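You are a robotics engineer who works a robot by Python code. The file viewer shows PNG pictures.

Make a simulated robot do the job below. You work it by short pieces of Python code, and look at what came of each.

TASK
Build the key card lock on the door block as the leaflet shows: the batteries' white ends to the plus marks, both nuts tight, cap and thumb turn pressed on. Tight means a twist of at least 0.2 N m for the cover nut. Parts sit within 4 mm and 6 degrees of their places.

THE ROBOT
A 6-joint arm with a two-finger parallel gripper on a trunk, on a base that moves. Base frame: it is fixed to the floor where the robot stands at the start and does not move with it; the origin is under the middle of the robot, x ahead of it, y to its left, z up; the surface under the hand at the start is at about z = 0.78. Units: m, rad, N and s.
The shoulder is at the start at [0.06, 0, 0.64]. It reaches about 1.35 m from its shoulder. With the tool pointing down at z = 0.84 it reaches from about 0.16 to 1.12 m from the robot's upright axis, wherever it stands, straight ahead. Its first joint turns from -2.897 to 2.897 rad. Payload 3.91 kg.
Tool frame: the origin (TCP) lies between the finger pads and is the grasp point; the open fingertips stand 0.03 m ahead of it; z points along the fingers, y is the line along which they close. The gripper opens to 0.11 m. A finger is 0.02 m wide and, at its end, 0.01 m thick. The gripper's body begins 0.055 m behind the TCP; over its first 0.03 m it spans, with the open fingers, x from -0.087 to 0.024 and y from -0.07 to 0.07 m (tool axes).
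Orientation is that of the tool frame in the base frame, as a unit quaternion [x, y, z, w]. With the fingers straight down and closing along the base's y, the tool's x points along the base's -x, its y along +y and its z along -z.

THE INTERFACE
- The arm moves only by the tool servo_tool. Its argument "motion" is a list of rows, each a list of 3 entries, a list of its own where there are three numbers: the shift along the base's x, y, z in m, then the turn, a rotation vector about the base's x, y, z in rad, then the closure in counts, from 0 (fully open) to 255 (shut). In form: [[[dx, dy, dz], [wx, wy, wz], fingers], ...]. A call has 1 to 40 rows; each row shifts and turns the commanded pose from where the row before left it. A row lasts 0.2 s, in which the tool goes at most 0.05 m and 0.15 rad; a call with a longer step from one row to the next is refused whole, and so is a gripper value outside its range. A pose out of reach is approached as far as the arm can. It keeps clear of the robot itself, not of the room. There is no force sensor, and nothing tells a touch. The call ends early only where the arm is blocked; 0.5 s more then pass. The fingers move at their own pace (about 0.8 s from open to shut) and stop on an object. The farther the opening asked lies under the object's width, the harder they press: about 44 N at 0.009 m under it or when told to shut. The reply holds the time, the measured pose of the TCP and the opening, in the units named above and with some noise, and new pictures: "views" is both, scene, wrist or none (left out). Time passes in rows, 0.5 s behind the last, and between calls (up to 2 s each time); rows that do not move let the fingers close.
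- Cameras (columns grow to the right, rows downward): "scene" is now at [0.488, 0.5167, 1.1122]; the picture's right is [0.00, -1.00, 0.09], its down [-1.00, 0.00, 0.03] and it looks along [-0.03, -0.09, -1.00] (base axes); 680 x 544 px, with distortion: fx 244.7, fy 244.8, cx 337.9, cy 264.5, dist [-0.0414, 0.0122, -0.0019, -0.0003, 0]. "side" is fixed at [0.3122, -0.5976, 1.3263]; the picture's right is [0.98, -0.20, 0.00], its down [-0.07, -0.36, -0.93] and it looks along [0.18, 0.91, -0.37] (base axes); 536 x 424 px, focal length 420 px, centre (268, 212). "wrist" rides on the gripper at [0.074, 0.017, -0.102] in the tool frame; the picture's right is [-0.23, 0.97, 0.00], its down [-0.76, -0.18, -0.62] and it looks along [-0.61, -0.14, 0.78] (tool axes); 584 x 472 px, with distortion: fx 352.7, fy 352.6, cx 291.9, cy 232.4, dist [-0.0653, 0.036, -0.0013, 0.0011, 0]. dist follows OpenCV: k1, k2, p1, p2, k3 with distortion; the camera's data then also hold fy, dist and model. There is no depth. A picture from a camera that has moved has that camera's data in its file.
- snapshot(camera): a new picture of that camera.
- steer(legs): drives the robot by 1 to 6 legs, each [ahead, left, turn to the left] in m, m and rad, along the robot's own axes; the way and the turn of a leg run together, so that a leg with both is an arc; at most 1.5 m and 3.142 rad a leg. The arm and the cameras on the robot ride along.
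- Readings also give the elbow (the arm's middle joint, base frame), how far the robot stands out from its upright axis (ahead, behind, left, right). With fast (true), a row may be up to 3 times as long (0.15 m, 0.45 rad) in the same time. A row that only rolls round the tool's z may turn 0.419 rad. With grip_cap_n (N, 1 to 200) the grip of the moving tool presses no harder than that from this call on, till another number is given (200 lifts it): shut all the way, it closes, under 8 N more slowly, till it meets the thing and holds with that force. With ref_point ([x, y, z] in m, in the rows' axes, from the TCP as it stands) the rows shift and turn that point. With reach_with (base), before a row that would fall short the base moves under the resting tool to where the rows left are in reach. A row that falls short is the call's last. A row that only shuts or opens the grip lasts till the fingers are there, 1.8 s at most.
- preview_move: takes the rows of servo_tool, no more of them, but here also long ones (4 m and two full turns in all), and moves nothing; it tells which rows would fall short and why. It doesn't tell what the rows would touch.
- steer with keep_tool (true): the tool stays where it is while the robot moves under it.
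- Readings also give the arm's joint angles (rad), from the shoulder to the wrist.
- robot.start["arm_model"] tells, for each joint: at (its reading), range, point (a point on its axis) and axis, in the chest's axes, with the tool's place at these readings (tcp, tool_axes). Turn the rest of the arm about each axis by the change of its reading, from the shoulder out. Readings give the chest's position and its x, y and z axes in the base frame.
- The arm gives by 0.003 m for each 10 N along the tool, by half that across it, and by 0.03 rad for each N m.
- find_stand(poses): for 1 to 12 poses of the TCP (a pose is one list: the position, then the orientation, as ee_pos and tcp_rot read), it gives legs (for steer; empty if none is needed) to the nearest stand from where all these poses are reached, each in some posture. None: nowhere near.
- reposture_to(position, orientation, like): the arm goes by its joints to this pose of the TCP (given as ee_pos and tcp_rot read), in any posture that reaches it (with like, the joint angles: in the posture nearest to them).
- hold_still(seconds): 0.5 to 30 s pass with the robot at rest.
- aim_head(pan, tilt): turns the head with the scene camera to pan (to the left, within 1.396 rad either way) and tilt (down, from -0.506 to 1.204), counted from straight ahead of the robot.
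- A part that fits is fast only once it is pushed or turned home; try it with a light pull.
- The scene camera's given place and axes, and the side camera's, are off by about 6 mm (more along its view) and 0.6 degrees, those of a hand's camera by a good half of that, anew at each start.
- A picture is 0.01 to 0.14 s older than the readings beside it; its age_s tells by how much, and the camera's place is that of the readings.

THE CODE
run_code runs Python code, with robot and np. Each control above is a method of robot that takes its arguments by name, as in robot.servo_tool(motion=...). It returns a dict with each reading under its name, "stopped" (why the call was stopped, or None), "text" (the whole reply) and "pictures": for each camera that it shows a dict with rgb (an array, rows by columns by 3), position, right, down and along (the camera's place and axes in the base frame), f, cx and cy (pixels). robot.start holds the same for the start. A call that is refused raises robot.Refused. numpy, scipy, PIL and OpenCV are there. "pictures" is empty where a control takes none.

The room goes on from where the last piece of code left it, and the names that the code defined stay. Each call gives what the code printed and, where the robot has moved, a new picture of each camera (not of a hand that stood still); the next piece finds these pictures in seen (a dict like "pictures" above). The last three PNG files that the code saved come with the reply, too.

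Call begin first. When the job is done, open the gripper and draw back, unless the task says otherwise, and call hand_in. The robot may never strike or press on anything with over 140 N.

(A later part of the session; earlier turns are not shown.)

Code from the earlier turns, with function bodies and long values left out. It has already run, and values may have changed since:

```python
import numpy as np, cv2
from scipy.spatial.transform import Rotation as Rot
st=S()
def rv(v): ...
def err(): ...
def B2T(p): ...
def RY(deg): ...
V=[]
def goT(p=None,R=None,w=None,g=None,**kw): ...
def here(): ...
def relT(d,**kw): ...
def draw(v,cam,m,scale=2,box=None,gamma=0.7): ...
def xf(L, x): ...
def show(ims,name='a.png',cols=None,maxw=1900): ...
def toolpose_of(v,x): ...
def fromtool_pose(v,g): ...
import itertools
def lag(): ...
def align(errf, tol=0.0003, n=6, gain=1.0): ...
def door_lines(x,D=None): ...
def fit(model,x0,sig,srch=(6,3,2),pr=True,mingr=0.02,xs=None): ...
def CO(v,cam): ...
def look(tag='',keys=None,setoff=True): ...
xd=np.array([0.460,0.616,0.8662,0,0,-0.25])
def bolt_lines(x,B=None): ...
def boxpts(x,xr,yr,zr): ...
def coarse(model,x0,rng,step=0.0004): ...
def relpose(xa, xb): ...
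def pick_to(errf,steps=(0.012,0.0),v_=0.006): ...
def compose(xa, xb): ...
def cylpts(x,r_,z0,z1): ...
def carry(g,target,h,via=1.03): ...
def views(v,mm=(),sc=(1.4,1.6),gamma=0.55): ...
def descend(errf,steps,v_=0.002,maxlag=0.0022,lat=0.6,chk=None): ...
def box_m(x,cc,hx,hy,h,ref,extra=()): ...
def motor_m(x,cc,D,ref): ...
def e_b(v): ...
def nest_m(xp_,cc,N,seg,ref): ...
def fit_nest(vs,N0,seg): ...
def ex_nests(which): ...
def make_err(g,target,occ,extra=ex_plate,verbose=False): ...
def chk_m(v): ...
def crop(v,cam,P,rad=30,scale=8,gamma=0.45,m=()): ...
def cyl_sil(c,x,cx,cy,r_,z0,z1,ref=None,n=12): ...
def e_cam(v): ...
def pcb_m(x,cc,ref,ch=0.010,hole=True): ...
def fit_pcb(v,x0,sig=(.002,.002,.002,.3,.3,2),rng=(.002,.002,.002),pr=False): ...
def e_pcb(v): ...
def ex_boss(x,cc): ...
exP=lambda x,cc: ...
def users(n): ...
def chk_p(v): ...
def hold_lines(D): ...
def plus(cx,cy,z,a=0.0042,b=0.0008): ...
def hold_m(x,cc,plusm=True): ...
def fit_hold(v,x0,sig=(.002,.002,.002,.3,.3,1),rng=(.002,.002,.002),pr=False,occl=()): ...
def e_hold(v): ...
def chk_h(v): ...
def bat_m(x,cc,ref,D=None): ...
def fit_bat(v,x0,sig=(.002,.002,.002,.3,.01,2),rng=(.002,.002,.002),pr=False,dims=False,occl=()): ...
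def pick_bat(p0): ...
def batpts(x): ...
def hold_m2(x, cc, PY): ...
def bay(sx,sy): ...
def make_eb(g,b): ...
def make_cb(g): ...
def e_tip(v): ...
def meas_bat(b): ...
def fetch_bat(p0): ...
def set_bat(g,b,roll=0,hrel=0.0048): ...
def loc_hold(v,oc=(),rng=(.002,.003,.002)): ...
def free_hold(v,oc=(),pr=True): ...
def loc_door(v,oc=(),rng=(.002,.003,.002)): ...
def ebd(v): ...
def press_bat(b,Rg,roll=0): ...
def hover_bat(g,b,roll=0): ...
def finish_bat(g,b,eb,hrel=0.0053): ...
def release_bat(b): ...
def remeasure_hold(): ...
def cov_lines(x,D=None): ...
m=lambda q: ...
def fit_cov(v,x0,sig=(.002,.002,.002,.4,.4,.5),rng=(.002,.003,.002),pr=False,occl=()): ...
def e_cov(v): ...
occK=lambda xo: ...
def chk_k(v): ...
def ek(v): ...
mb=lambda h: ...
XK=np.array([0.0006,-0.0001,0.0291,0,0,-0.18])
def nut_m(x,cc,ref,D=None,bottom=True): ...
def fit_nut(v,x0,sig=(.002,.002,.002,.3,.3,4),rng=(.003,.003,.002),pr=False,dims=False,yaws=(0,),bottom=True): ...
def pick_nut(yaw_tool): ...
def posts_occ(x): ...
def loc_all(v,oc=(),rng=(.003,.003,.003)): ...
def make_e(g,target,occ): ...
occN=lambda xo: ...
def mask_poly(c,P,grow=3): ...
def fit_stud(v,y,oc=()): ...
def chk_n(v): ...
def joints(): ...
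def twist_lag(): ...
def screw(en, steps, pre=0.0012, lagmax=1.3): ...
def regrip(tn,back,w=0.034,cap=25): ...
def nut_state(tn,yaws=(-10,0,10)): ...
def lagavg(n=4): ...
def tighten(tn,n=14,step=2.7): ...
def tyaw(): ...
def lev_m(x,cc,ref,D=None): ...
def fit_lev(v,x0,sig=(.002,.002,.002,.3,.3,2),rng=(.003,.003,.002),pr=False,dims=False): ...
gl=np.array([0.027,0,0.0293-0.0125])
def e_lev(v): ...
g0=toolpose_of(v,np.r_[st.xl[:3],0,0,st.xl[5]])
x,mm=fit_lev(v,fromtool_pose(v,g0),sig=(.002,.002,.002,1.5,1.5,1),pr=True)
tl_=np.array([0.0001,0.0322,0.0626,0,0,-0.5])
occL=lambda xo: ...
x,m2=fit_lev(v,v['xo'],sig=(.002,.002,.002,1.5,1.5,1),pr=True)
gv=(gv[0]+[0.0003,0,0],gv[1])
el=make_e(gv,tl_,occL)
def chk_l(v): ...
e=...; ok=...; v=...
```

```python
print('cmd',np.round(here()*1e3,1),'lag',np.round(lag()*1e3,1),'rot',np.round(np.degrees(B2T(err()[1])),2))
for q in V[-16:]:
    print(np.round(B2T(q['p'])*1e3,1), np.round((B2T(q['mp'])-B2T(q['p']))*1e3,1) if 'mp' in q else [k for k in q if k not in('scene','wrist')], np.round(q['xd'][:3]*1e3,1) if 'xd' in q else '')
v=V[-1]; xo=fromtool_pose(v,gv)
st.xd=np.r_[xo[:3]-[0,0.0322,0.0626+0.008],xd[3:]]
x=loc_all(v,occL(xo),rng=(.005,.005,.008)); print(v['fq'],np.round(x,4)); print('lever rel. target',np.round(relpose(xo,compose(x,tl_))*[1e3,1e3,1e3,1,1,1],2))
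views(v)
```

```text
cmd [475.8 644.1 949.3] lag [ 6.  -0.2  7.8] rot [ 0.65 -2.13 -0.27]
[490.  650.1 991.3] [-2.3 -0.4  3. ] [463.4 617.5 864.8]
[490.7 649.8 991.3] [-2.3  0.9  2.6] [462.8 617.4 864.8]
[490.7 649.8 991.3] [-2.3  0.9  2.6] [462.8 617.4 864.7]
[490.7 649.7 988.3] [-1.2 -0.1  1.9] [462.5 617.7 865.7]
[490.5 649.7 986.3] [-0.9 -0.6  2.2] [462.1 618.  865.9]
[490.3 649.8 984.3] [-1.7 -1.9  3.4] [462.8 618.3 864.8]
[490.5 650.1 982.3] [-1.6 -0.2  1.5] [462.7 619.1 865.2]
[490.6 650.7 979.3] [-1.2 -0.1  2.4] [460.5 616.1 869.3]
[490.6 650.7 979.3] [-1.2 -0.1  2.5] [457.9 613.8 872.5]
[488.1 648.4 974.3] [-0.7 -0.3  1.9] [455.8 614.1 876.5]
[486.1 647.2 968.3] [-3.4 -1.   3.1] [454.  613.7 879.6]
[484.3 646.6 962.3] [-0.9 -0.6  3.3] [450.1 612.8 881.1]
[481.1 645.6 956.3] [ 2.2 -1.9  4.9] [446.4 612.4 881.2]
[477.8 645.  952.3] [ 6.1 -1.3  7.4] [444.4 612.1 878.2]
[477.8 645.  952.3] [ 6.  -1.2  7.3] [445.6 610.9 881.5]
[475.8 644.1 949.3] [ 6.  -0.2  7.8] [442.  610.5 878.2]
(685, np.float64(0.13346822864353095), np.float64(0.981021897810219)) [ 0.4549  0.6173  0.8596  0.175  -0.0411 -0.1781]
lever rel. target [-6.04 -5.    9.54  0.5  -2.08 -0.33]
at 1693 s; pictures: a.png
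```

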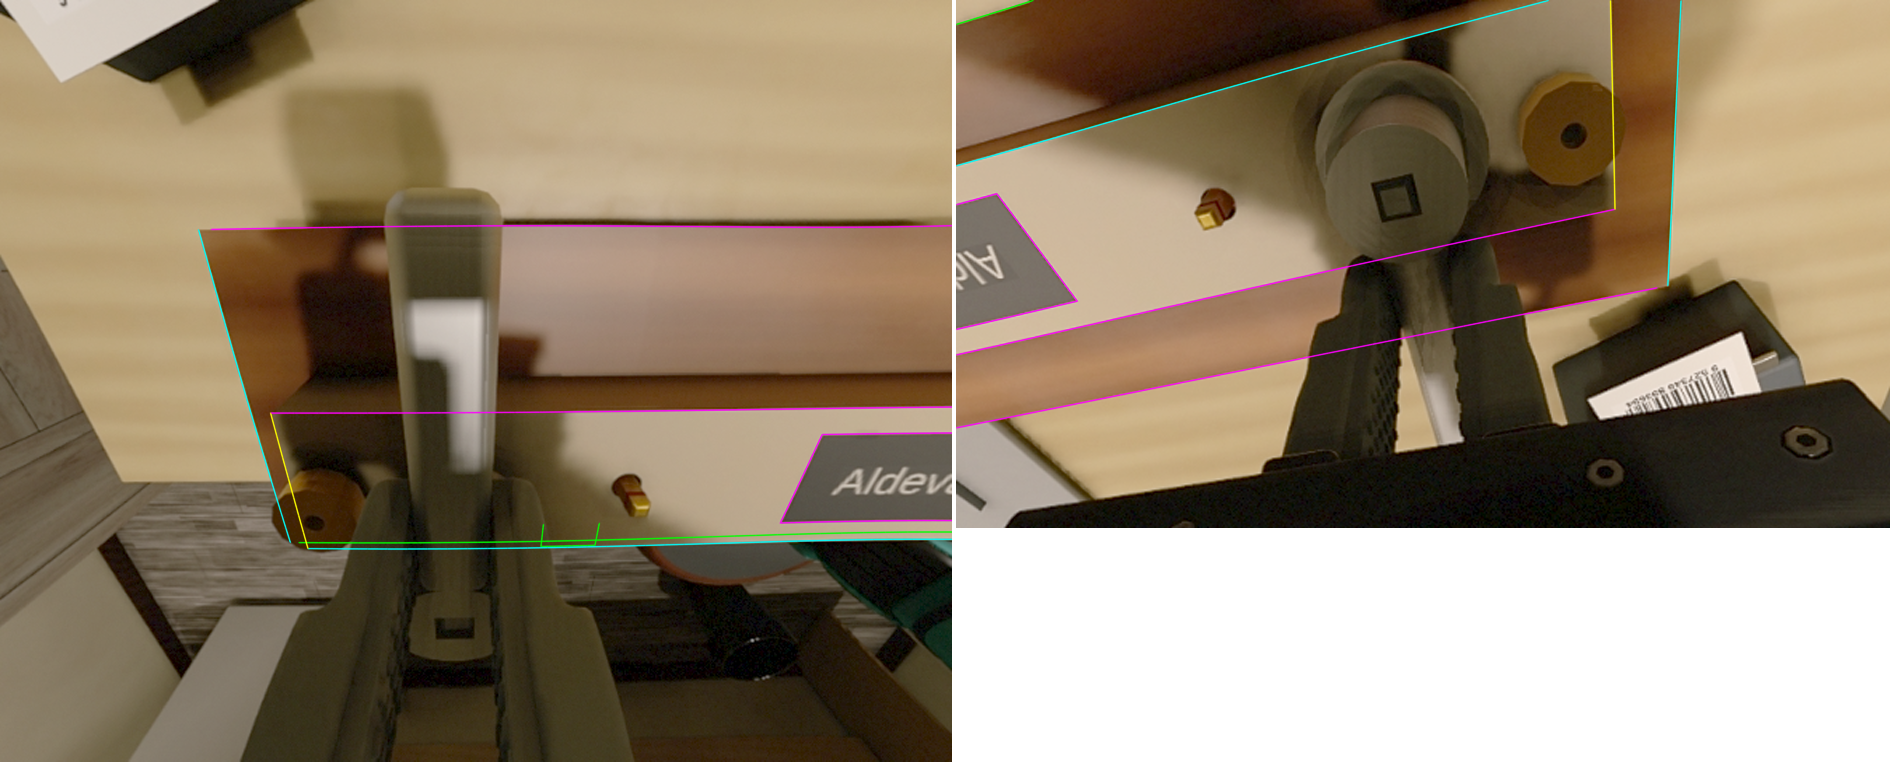

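```python
XM=np.array([0.4610,0.6173,0.8674])
def seed(): st.xd=np.r_[XM-lag(),xd[3:]]
_loc=loc_all
def loc_all(v,oc=(),rng=(.004,.004,.004)):
    st.xd=np.r_[XM-(B2T(v['mp'])-B2T(v['p'])),xd[3:]]
    x=_loc(v,oc,rng)
    if v['fq'][2]<0.72:
        st.xd=np.r_[XM-(B2T(v['mp'])-B2T(v['p'])),xd[3:]]; x=_loc(v,oc,(.007,.007,.007))
    assert v['fq'][2]>0.66,'lost'
    return x
p0=here(); p1=np.array([0.4900,0.6495,0.9545])
for f in (0.35,0.7,1.0):
    goT(p0+f*(p1-p0),v=0.0015,wait=2,q=True); v=look(); e=el(v); print(np.round(e*1e3,2),np.round(v['rel'][3:],2),np.round(v['fq'],2),'lag',np.round(lag()*1e3,1))
x,m2=fit_lev(v,v['xo'],sig=(.002,.002,.002,1.5,1.5,1),pr=True); print(np.round(relpose(x,v['xo'])*[1e3,1e3,1e3,1,1,1],2))
views(v,m2)
```

```text
[ 5.37  4.24 -8.66] [-0.16 -1.14  0.05] [665.     0.13   0.94] lag [ 3.8 -1.1  6.3]
[ 4.64  2.47 -8.51] [-0.43 -0.39  0.08] [640.     0.13   0.95] lag [-1.7 -1.3  2.6]
[  0.61   2.3  -11.73] [-0.35  0.27  0.11] [490.     0.28   0.71] lag [-2.4 -2.1  2.2]
fit n 422 med px 0.28 inl 0.85 x [ 0.4625  0.6493  0.9375  0.6308 -0.836  -0.6451]
[-0.04 -0.2  -0.43  0.69 -0.74  0.15]
at 1698 s; pictures: scene, wrist, side, a.png
```

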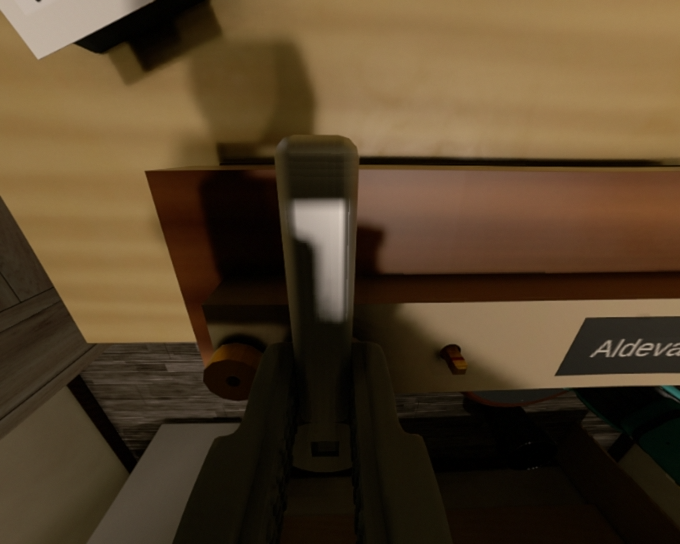

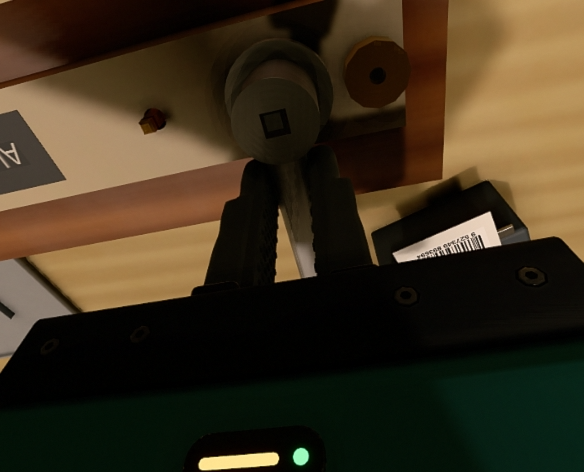

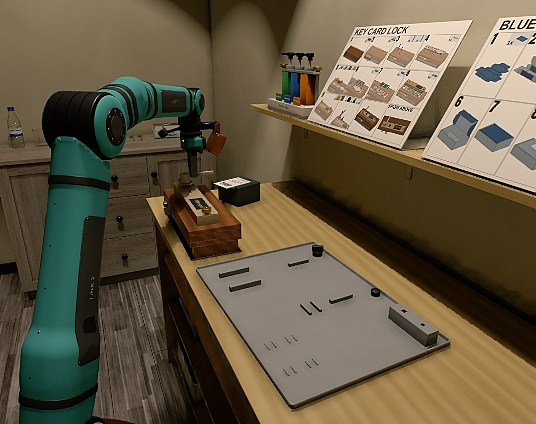

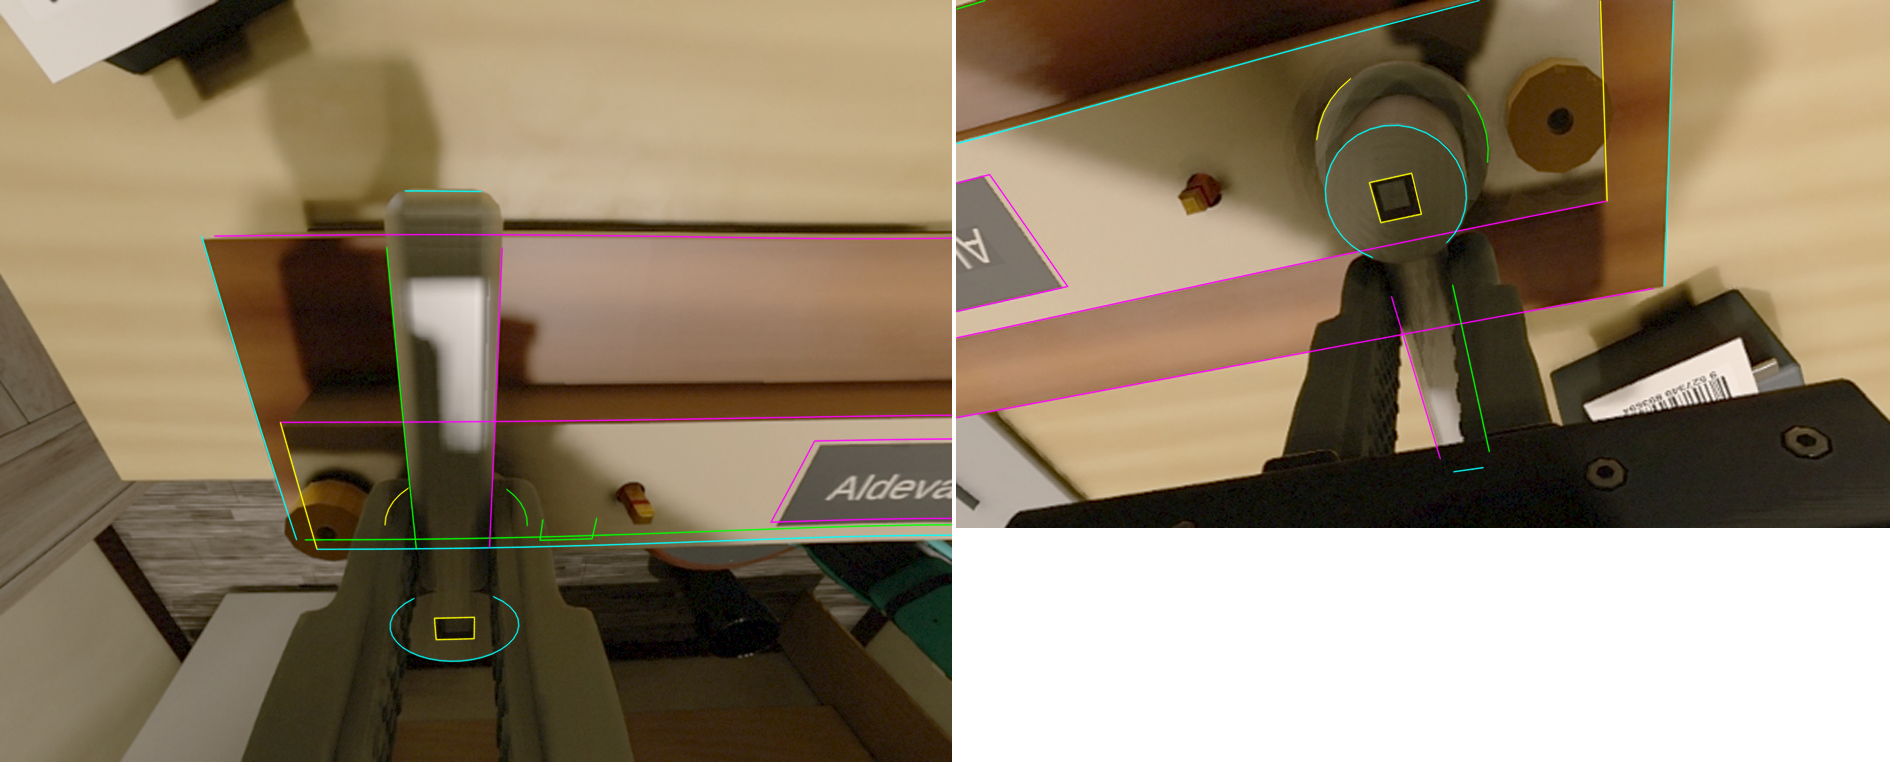

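```python
def loc_all(v,oc=(),rng=(.003,.003,.003)):
    xs=np.r_[XM-(B2T(v['mp'])-B2T(v['p'])),xd[3:]]
    cd=[CO(v,cam) for cam in ('scene','wrist')]
    for c in cd:
        for P in list(oc)+posts_occ(xs): mask_poly(c,P)
    ck_=[dict(c) for c in cd]
    for c in cd: mask_poly(c,occK(compose(xs,XK))[0])
    def m(x):
        K=cov_lines(compose(x,XK))
        return [(c,door_lines(x)[k]) for c in cd for k in ('edge','back','left','right')]+[(c,bolt_lines(x)) for c in cd]+[(c,K[k]) for c in ck_ for k in ('far','near','left','right','label')]
    best=None
    def starts():
        yield xs
        yield st.xd
        yield coarse(m,xs,rng,0.0006)
        for d in itertools.product((-1,1),repeat=3): yield xs+np.r_[np.array(d)*0.0013,0,0,0]
    for s in starts():
        x=fit(m,s,[.002,.002,.002,.25,.25,.4],srch=(5,3,2,2),pr=False); sc=fit.q[0]*fit.q[2]
        if best is None or sc>best[0]: best=(sc,x,fit.q)
        if best[2][2]>0.9: break
    _,x,fit.q=best; v['fq']=fit.q; v['mm']=m(x); v['xd']=x
    assert fit.q[2]>0.78,('lost',fit.q)
    st.xd=np.r_[x[:3],xd[3:]]; return x
v=look(); e=el(v); print(np.round(e*1e3,2),np.round(v['rel'][3:],2),np.round(v['fq'],2),'lag',np.round(lag()*1e3,1), 'door meas',np.round((v['xd'][:3]+lag())*1e3,1))
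P=v['xo'][:3]
show([crop(v,'scene',P,rad=50,scale=8,gamma=0.35),crop(v,'wrist',P,rad=70,scale=6,gamma=0.4)],'b.png'); views(v)
```

```text
[  0.22   1.51 -10.12] [-0.37 -0.09  0.07] [642.     0.12   0.97] lag [-2.5 -2.2  2.2] door meas [460.  616.9 867.3]
at 1698 s; pictures: scene, wrist, side, b.png, a.png
```

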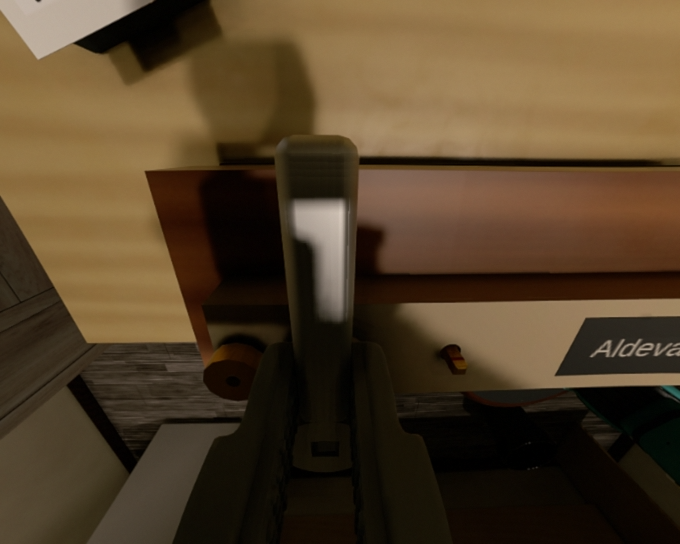

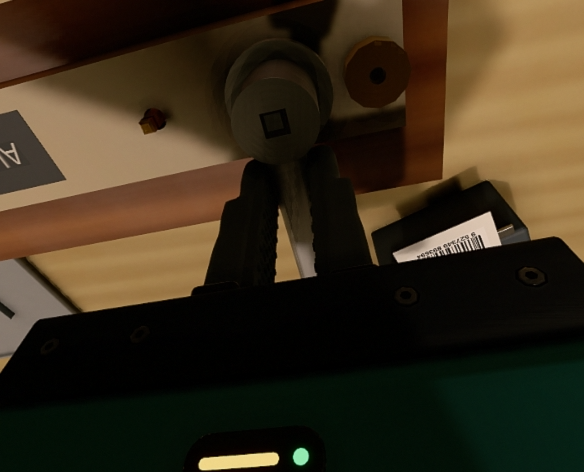

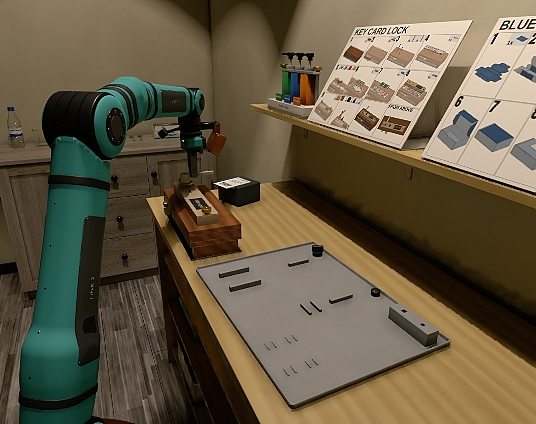

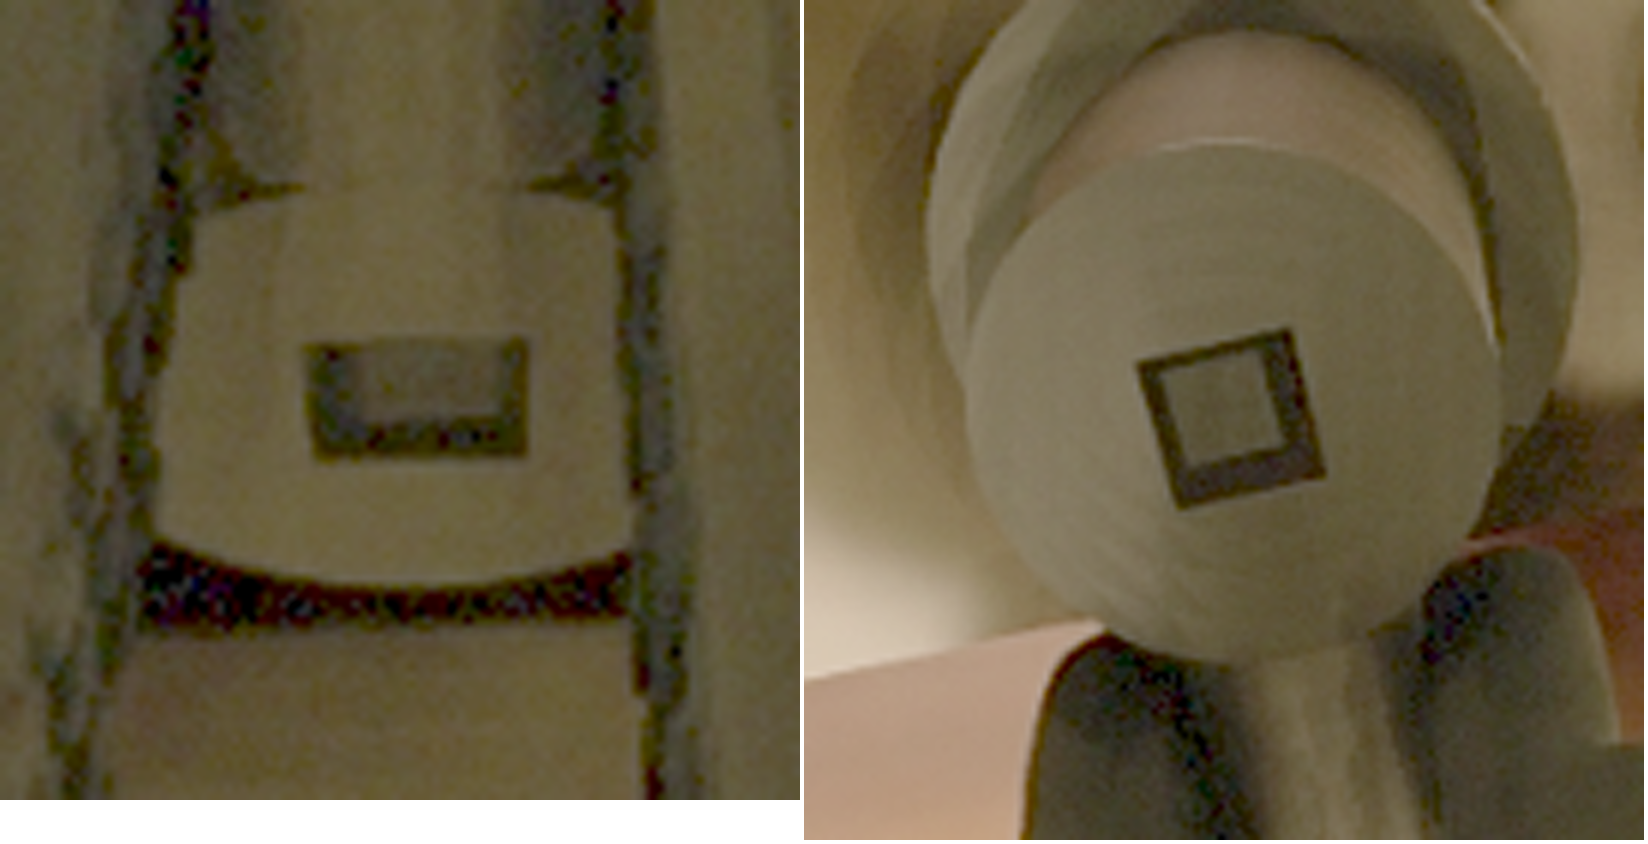

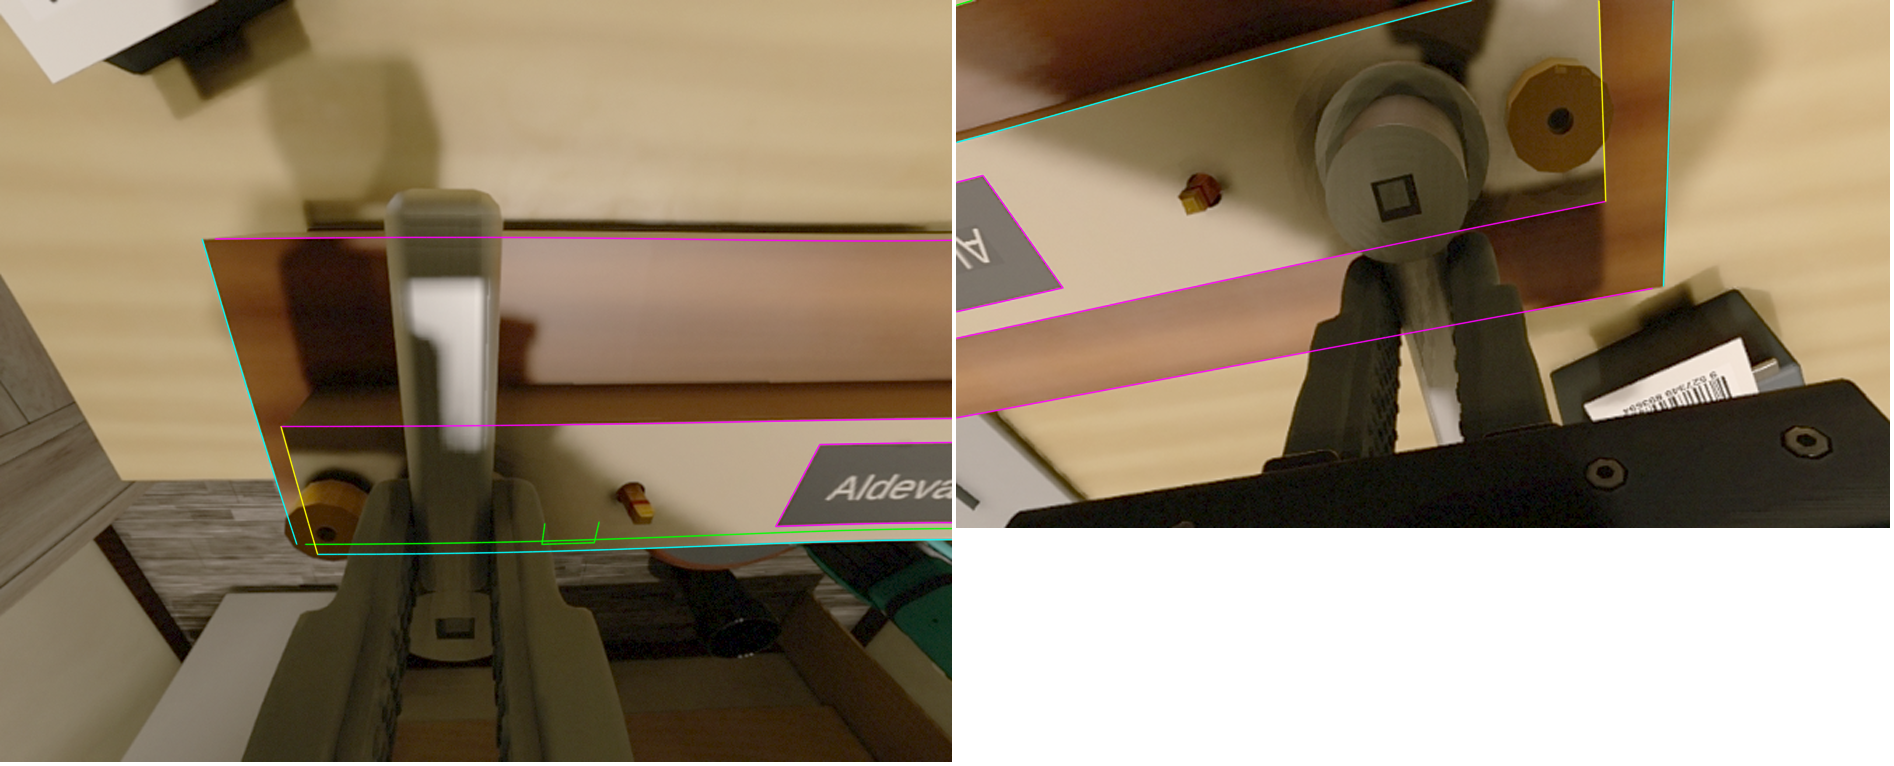

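```python
import inspect
print(here(), lag())
```

```text
[0.49   0.6495 0.9545] [-0.0025 -0.0022  0.0022]
at 1698 s; pictures: none, as the robot has not moved
```

```python
v=look(); e=el(v); print(np.round(e*1e3,2), v['fq'], np.round(v['rel'][3:],2), chk_l(v)); views(v,v['mh'])
```

```text
[  0.22   1.5  -10.12] (642, np.float64(0.12324588474563836), np.float64(0.9735202492211839)) [-0.37 -0.09  0.07] True
at 1699 s; pictures: scene, wrist, side, a.png
```

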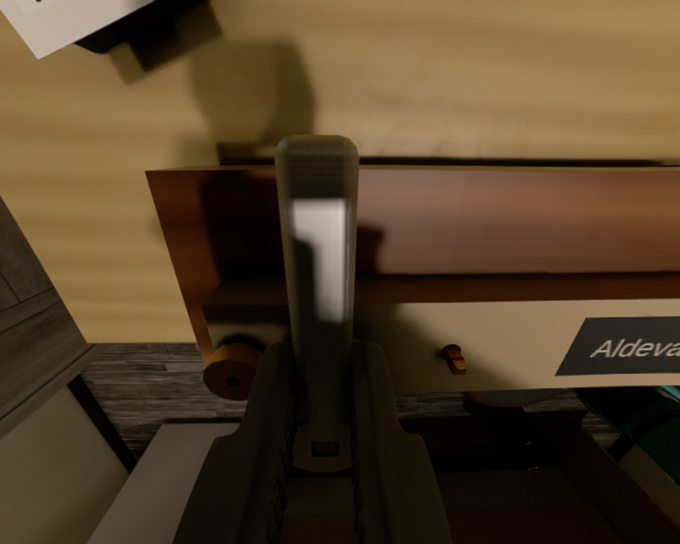

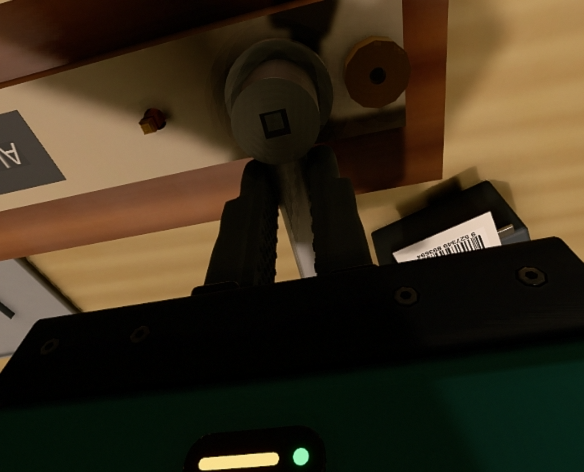

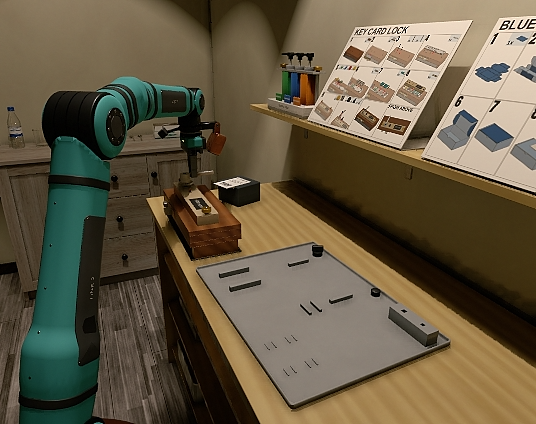

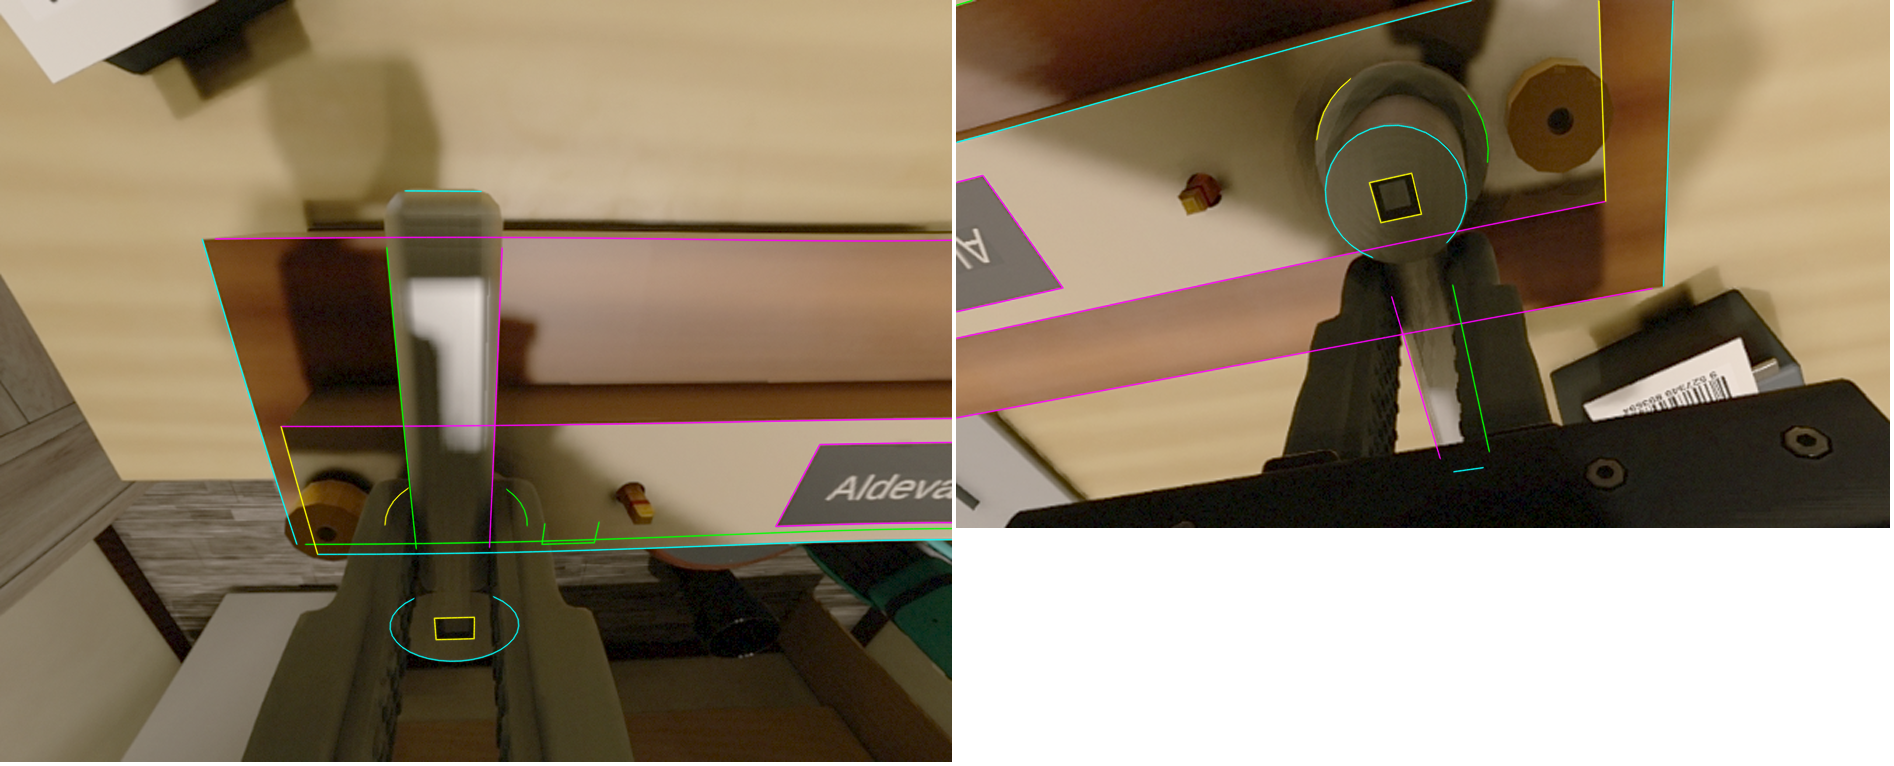

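```python
v,e,ok=align(el,0.0005,4,0.8); print(ok, v['fq'], chk_l(v), lag())
P=xf([[0,0,0]],fromtool_pose(v,gv))[0]
show([crop(v,'wrist',P,60,6,0.45),crop(v,'scene',P,60,6,0.45)])
```

```text
err mm [  0.22   1.49 -10.11]
   err mm [  0.07  -0.26 -10.18]
True (643, np.float64(0.12363743695307593), np.float64(0.9875583203732504)) True [-0.0012 -0.0008  0.0015]
at 1700 s; pictures: scene, wrist, side, a.png
```

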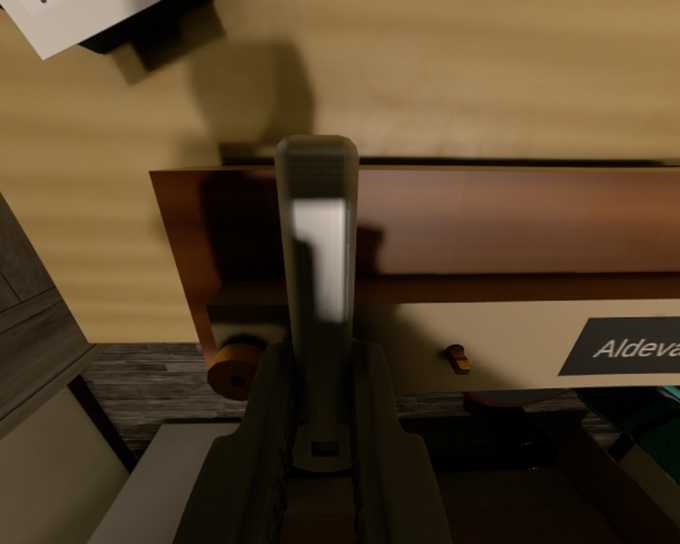

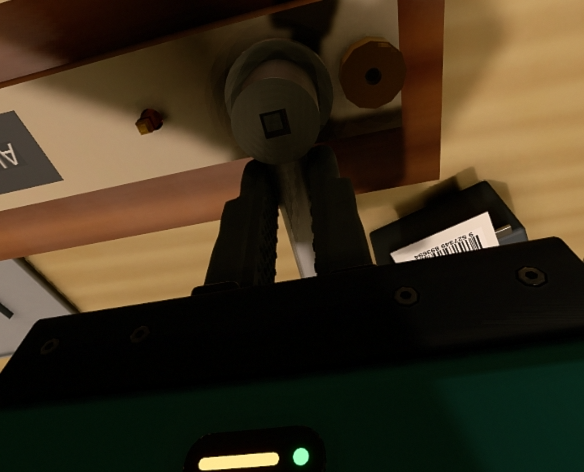

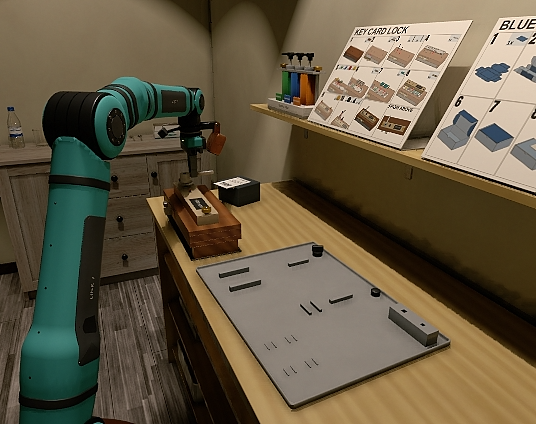

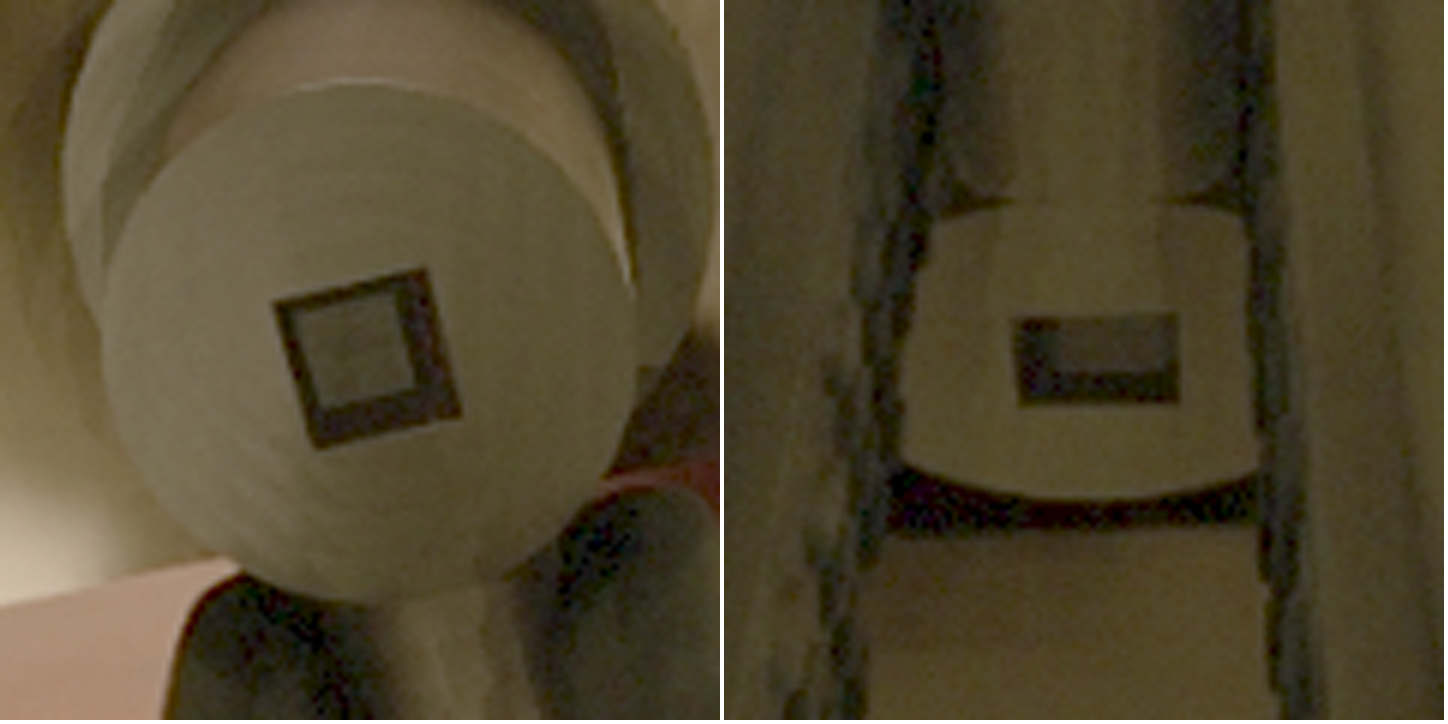

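```python
v,e,ok=descend(el,[0.002,0.002,0.002,0.002],chk=chk_l,lat=0.3); print(ok, v['fq'], lag())
P=xf([[0,0,0]],fromtool_pose(v,gv))[0]
show([crop(v,'wrist',P,70,5,0.45),crop(v,'scene',P,70,5,0.45)])
```

```text
down 2.0: err mm [-0.2  -0.86 -8.14] lag 0.0 w 0.0148
   down 2.0: err mm [-0.31 -0.6  -5.97] lag -0.2 w 0.0148
   down 2.0: err mm [-0.48 -0.22 -4.09] lag 0.0 w 0.0148
   down 2.0: err mm [-0.02 -0.36 -1.84] lag -0.2 w 0.0148
True (611, np.float64(0.12911592512890988), np.float64(0.9705400981996727)) [-0.0008 -0.0015  0.0032]
at 1705 s; pictures: scene, wrist, side, a.png
```

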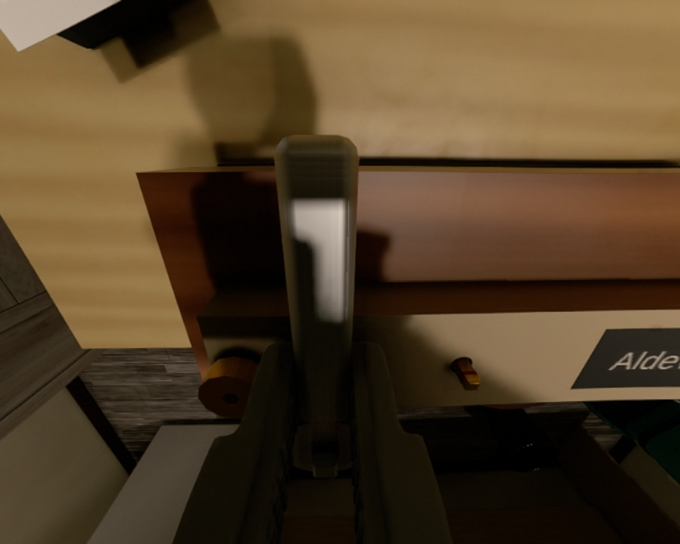

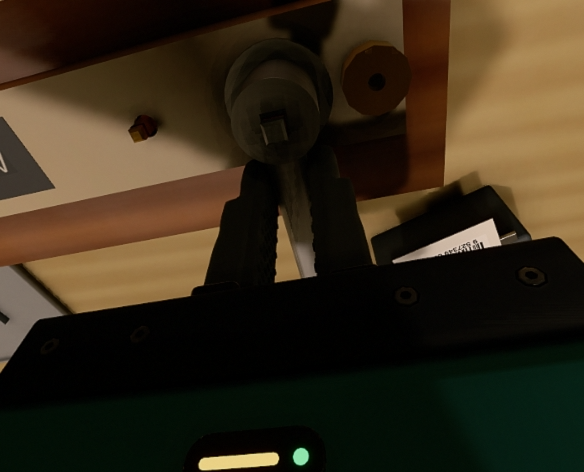

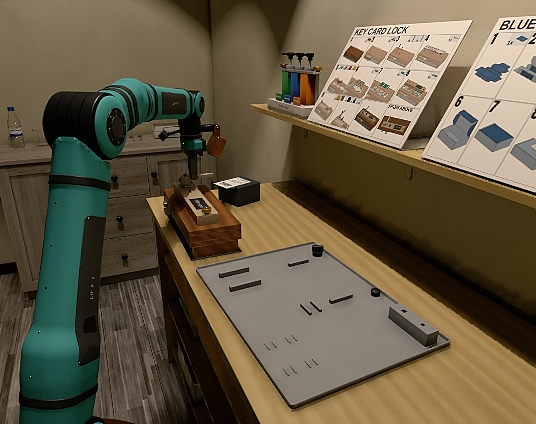

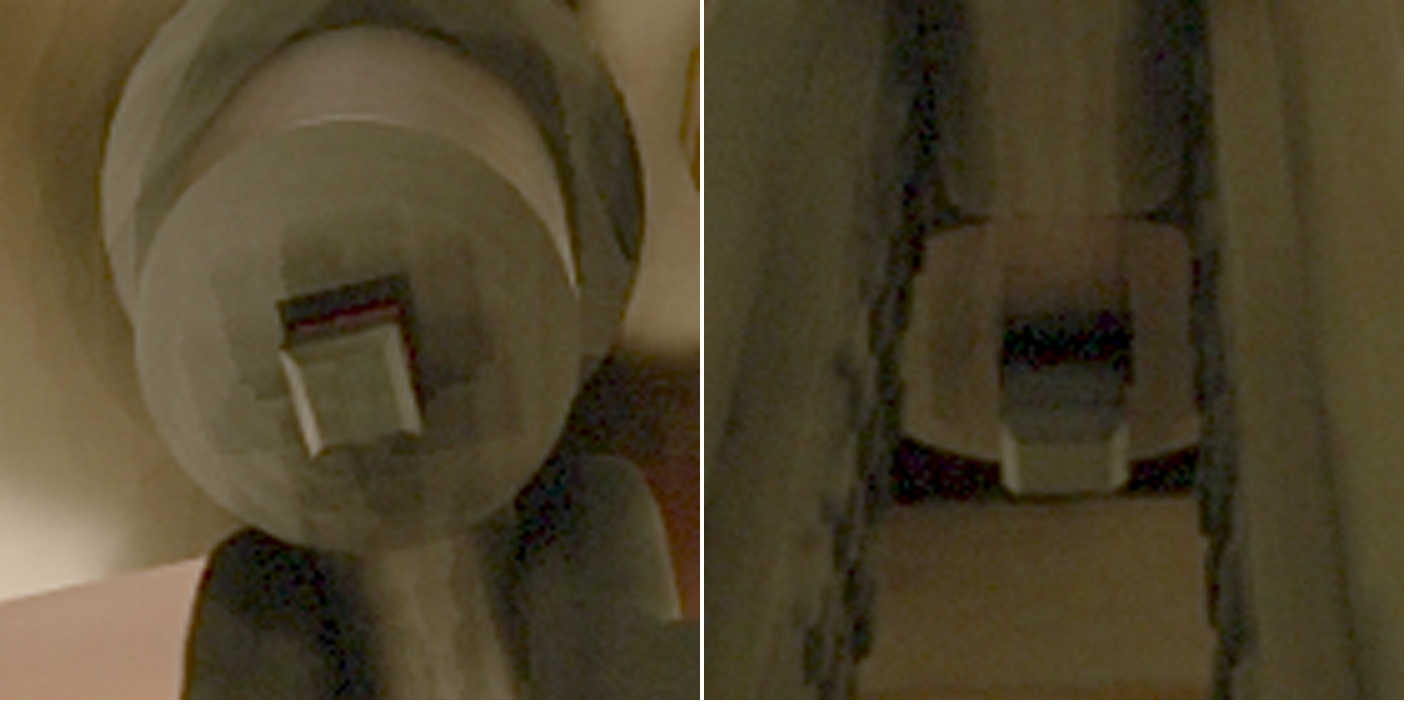

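```python
v,e,ok=descend(el,[0.0012,0.001,0.001],chk=chk_l,lat=0.3,maxlag=0.0012); print(ok, v['fq'], lag(), np.round(v['rel'][3:],2))
P=xf([[0,0,0]],fromtool_pose(v,gv))[0]
show([crop(v,'wrist',P,80,5,0.45),crop(v,'scene',P,70,5,0.45)])
```

```text
down 1.2: err mm [-0.11 -0.15 -1.07] lag 0.4 w 0.0148
   down 1.0: err mm [-0.15 -0.02 -1.01] lag 1.2 w 0.0148
   down 1.0: err mm [ 0.45  0.26 -0.95] lag 1.5 w 0.0148
   BLOCKED
False (606, np.float64(0.1201911277743852), np.float64(0.9884488448844885)) [-0.0015 -0.0019  0.0052] [-0.28  0.16  0.01]
at 1708 s; pictures: scene, wrist, side, a.png
```

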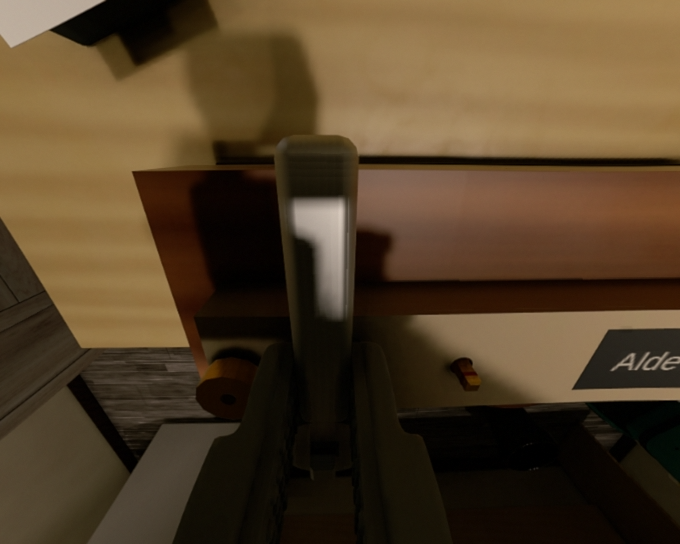

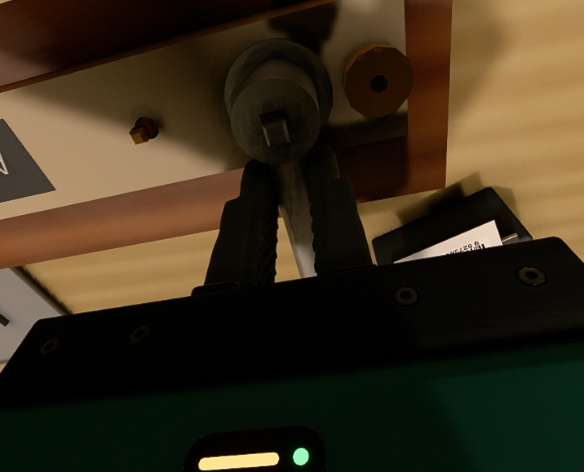

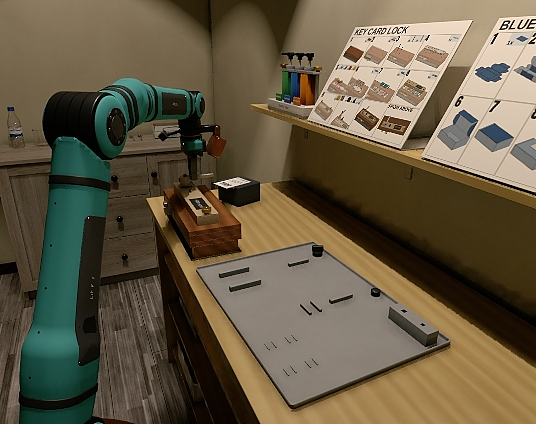

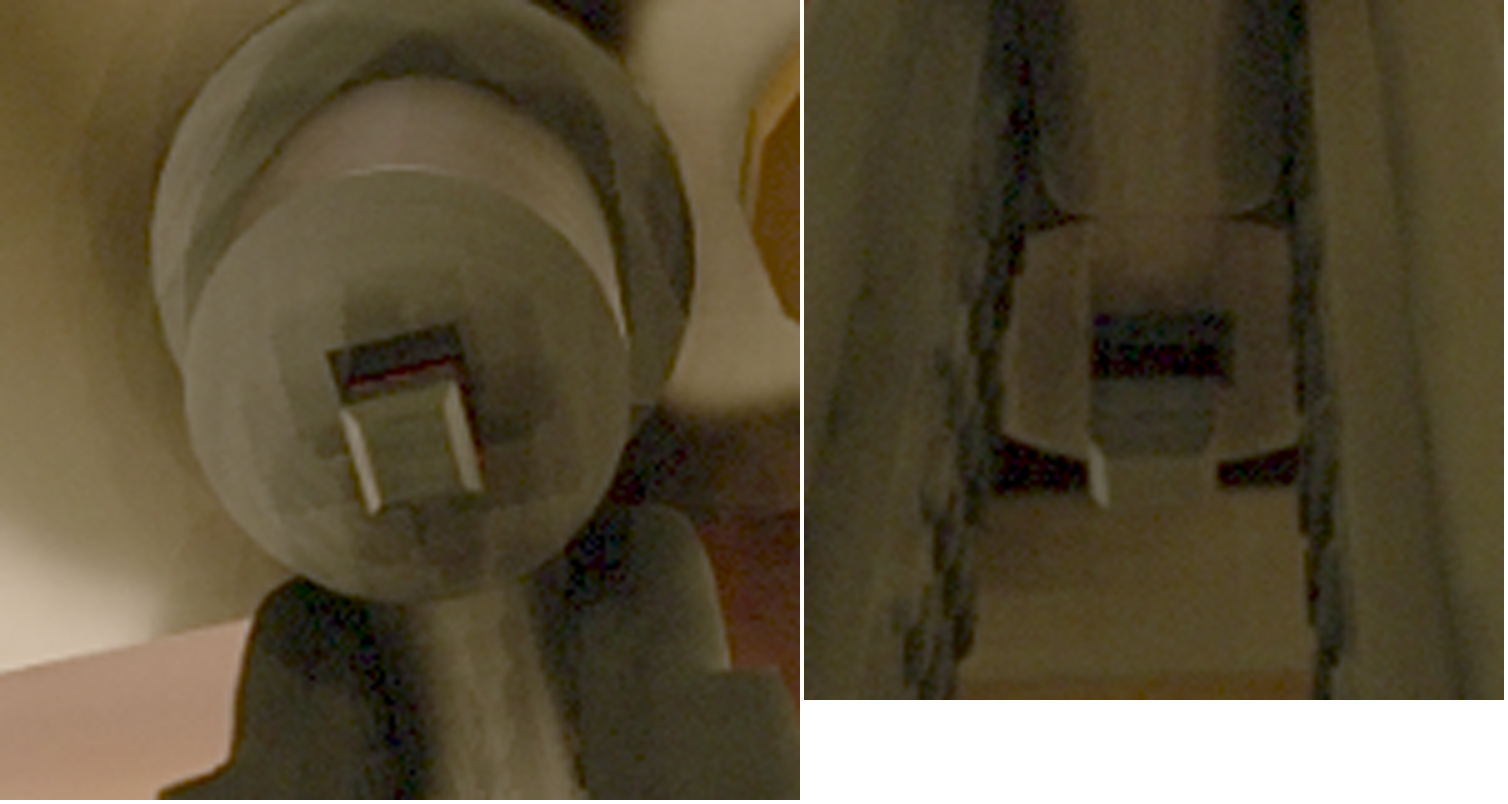

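```python
relT([0,0,0.0015],v=0.002,wait=2); goT(w=0.028,wait=3)
relT([0,0,0.015],v=0.005,wait=2)
v=look(); x0=compose(xd,tl_+np.array([0,0,0.001,0,0,0])); x=loc_all(v,occL(x0)); xl,mm=fit_lev(v,compose(x,tl_+np.array([0,0,0.001,0,0,0])),sig=(.002,.002,.002,2,2,3)); r_=relpose(xl,x); print(np.round(r_[:3]*1e3,2),np.round(r_[3:],2),fit.q)
views(v,mm)
```

```text
t 1709.0 cmd [489.8 650.  944.8] meas [488.3 649.4 947. ] deg [-0.25  0.27  0.06] w 0.0148
t 1710.2 cmd [489.8 650.  944.8] meas [488.  649.  947.7] deg [-0.25  0.27  0.06] w 0.028
t 1711.3 cmd [489.8 650.  959.8] meas [488.  649.5 963. ] deg [-0.25  0.27  0.06] w 0.028
[-0.17 32.15 62.78] [ 0.63  0.9  -0.01] (672, np.float64(0.39956935049450926), np.float64(0.7068452380952381))
at 1712 s; pictures: scene, wrist, side, a.png
```

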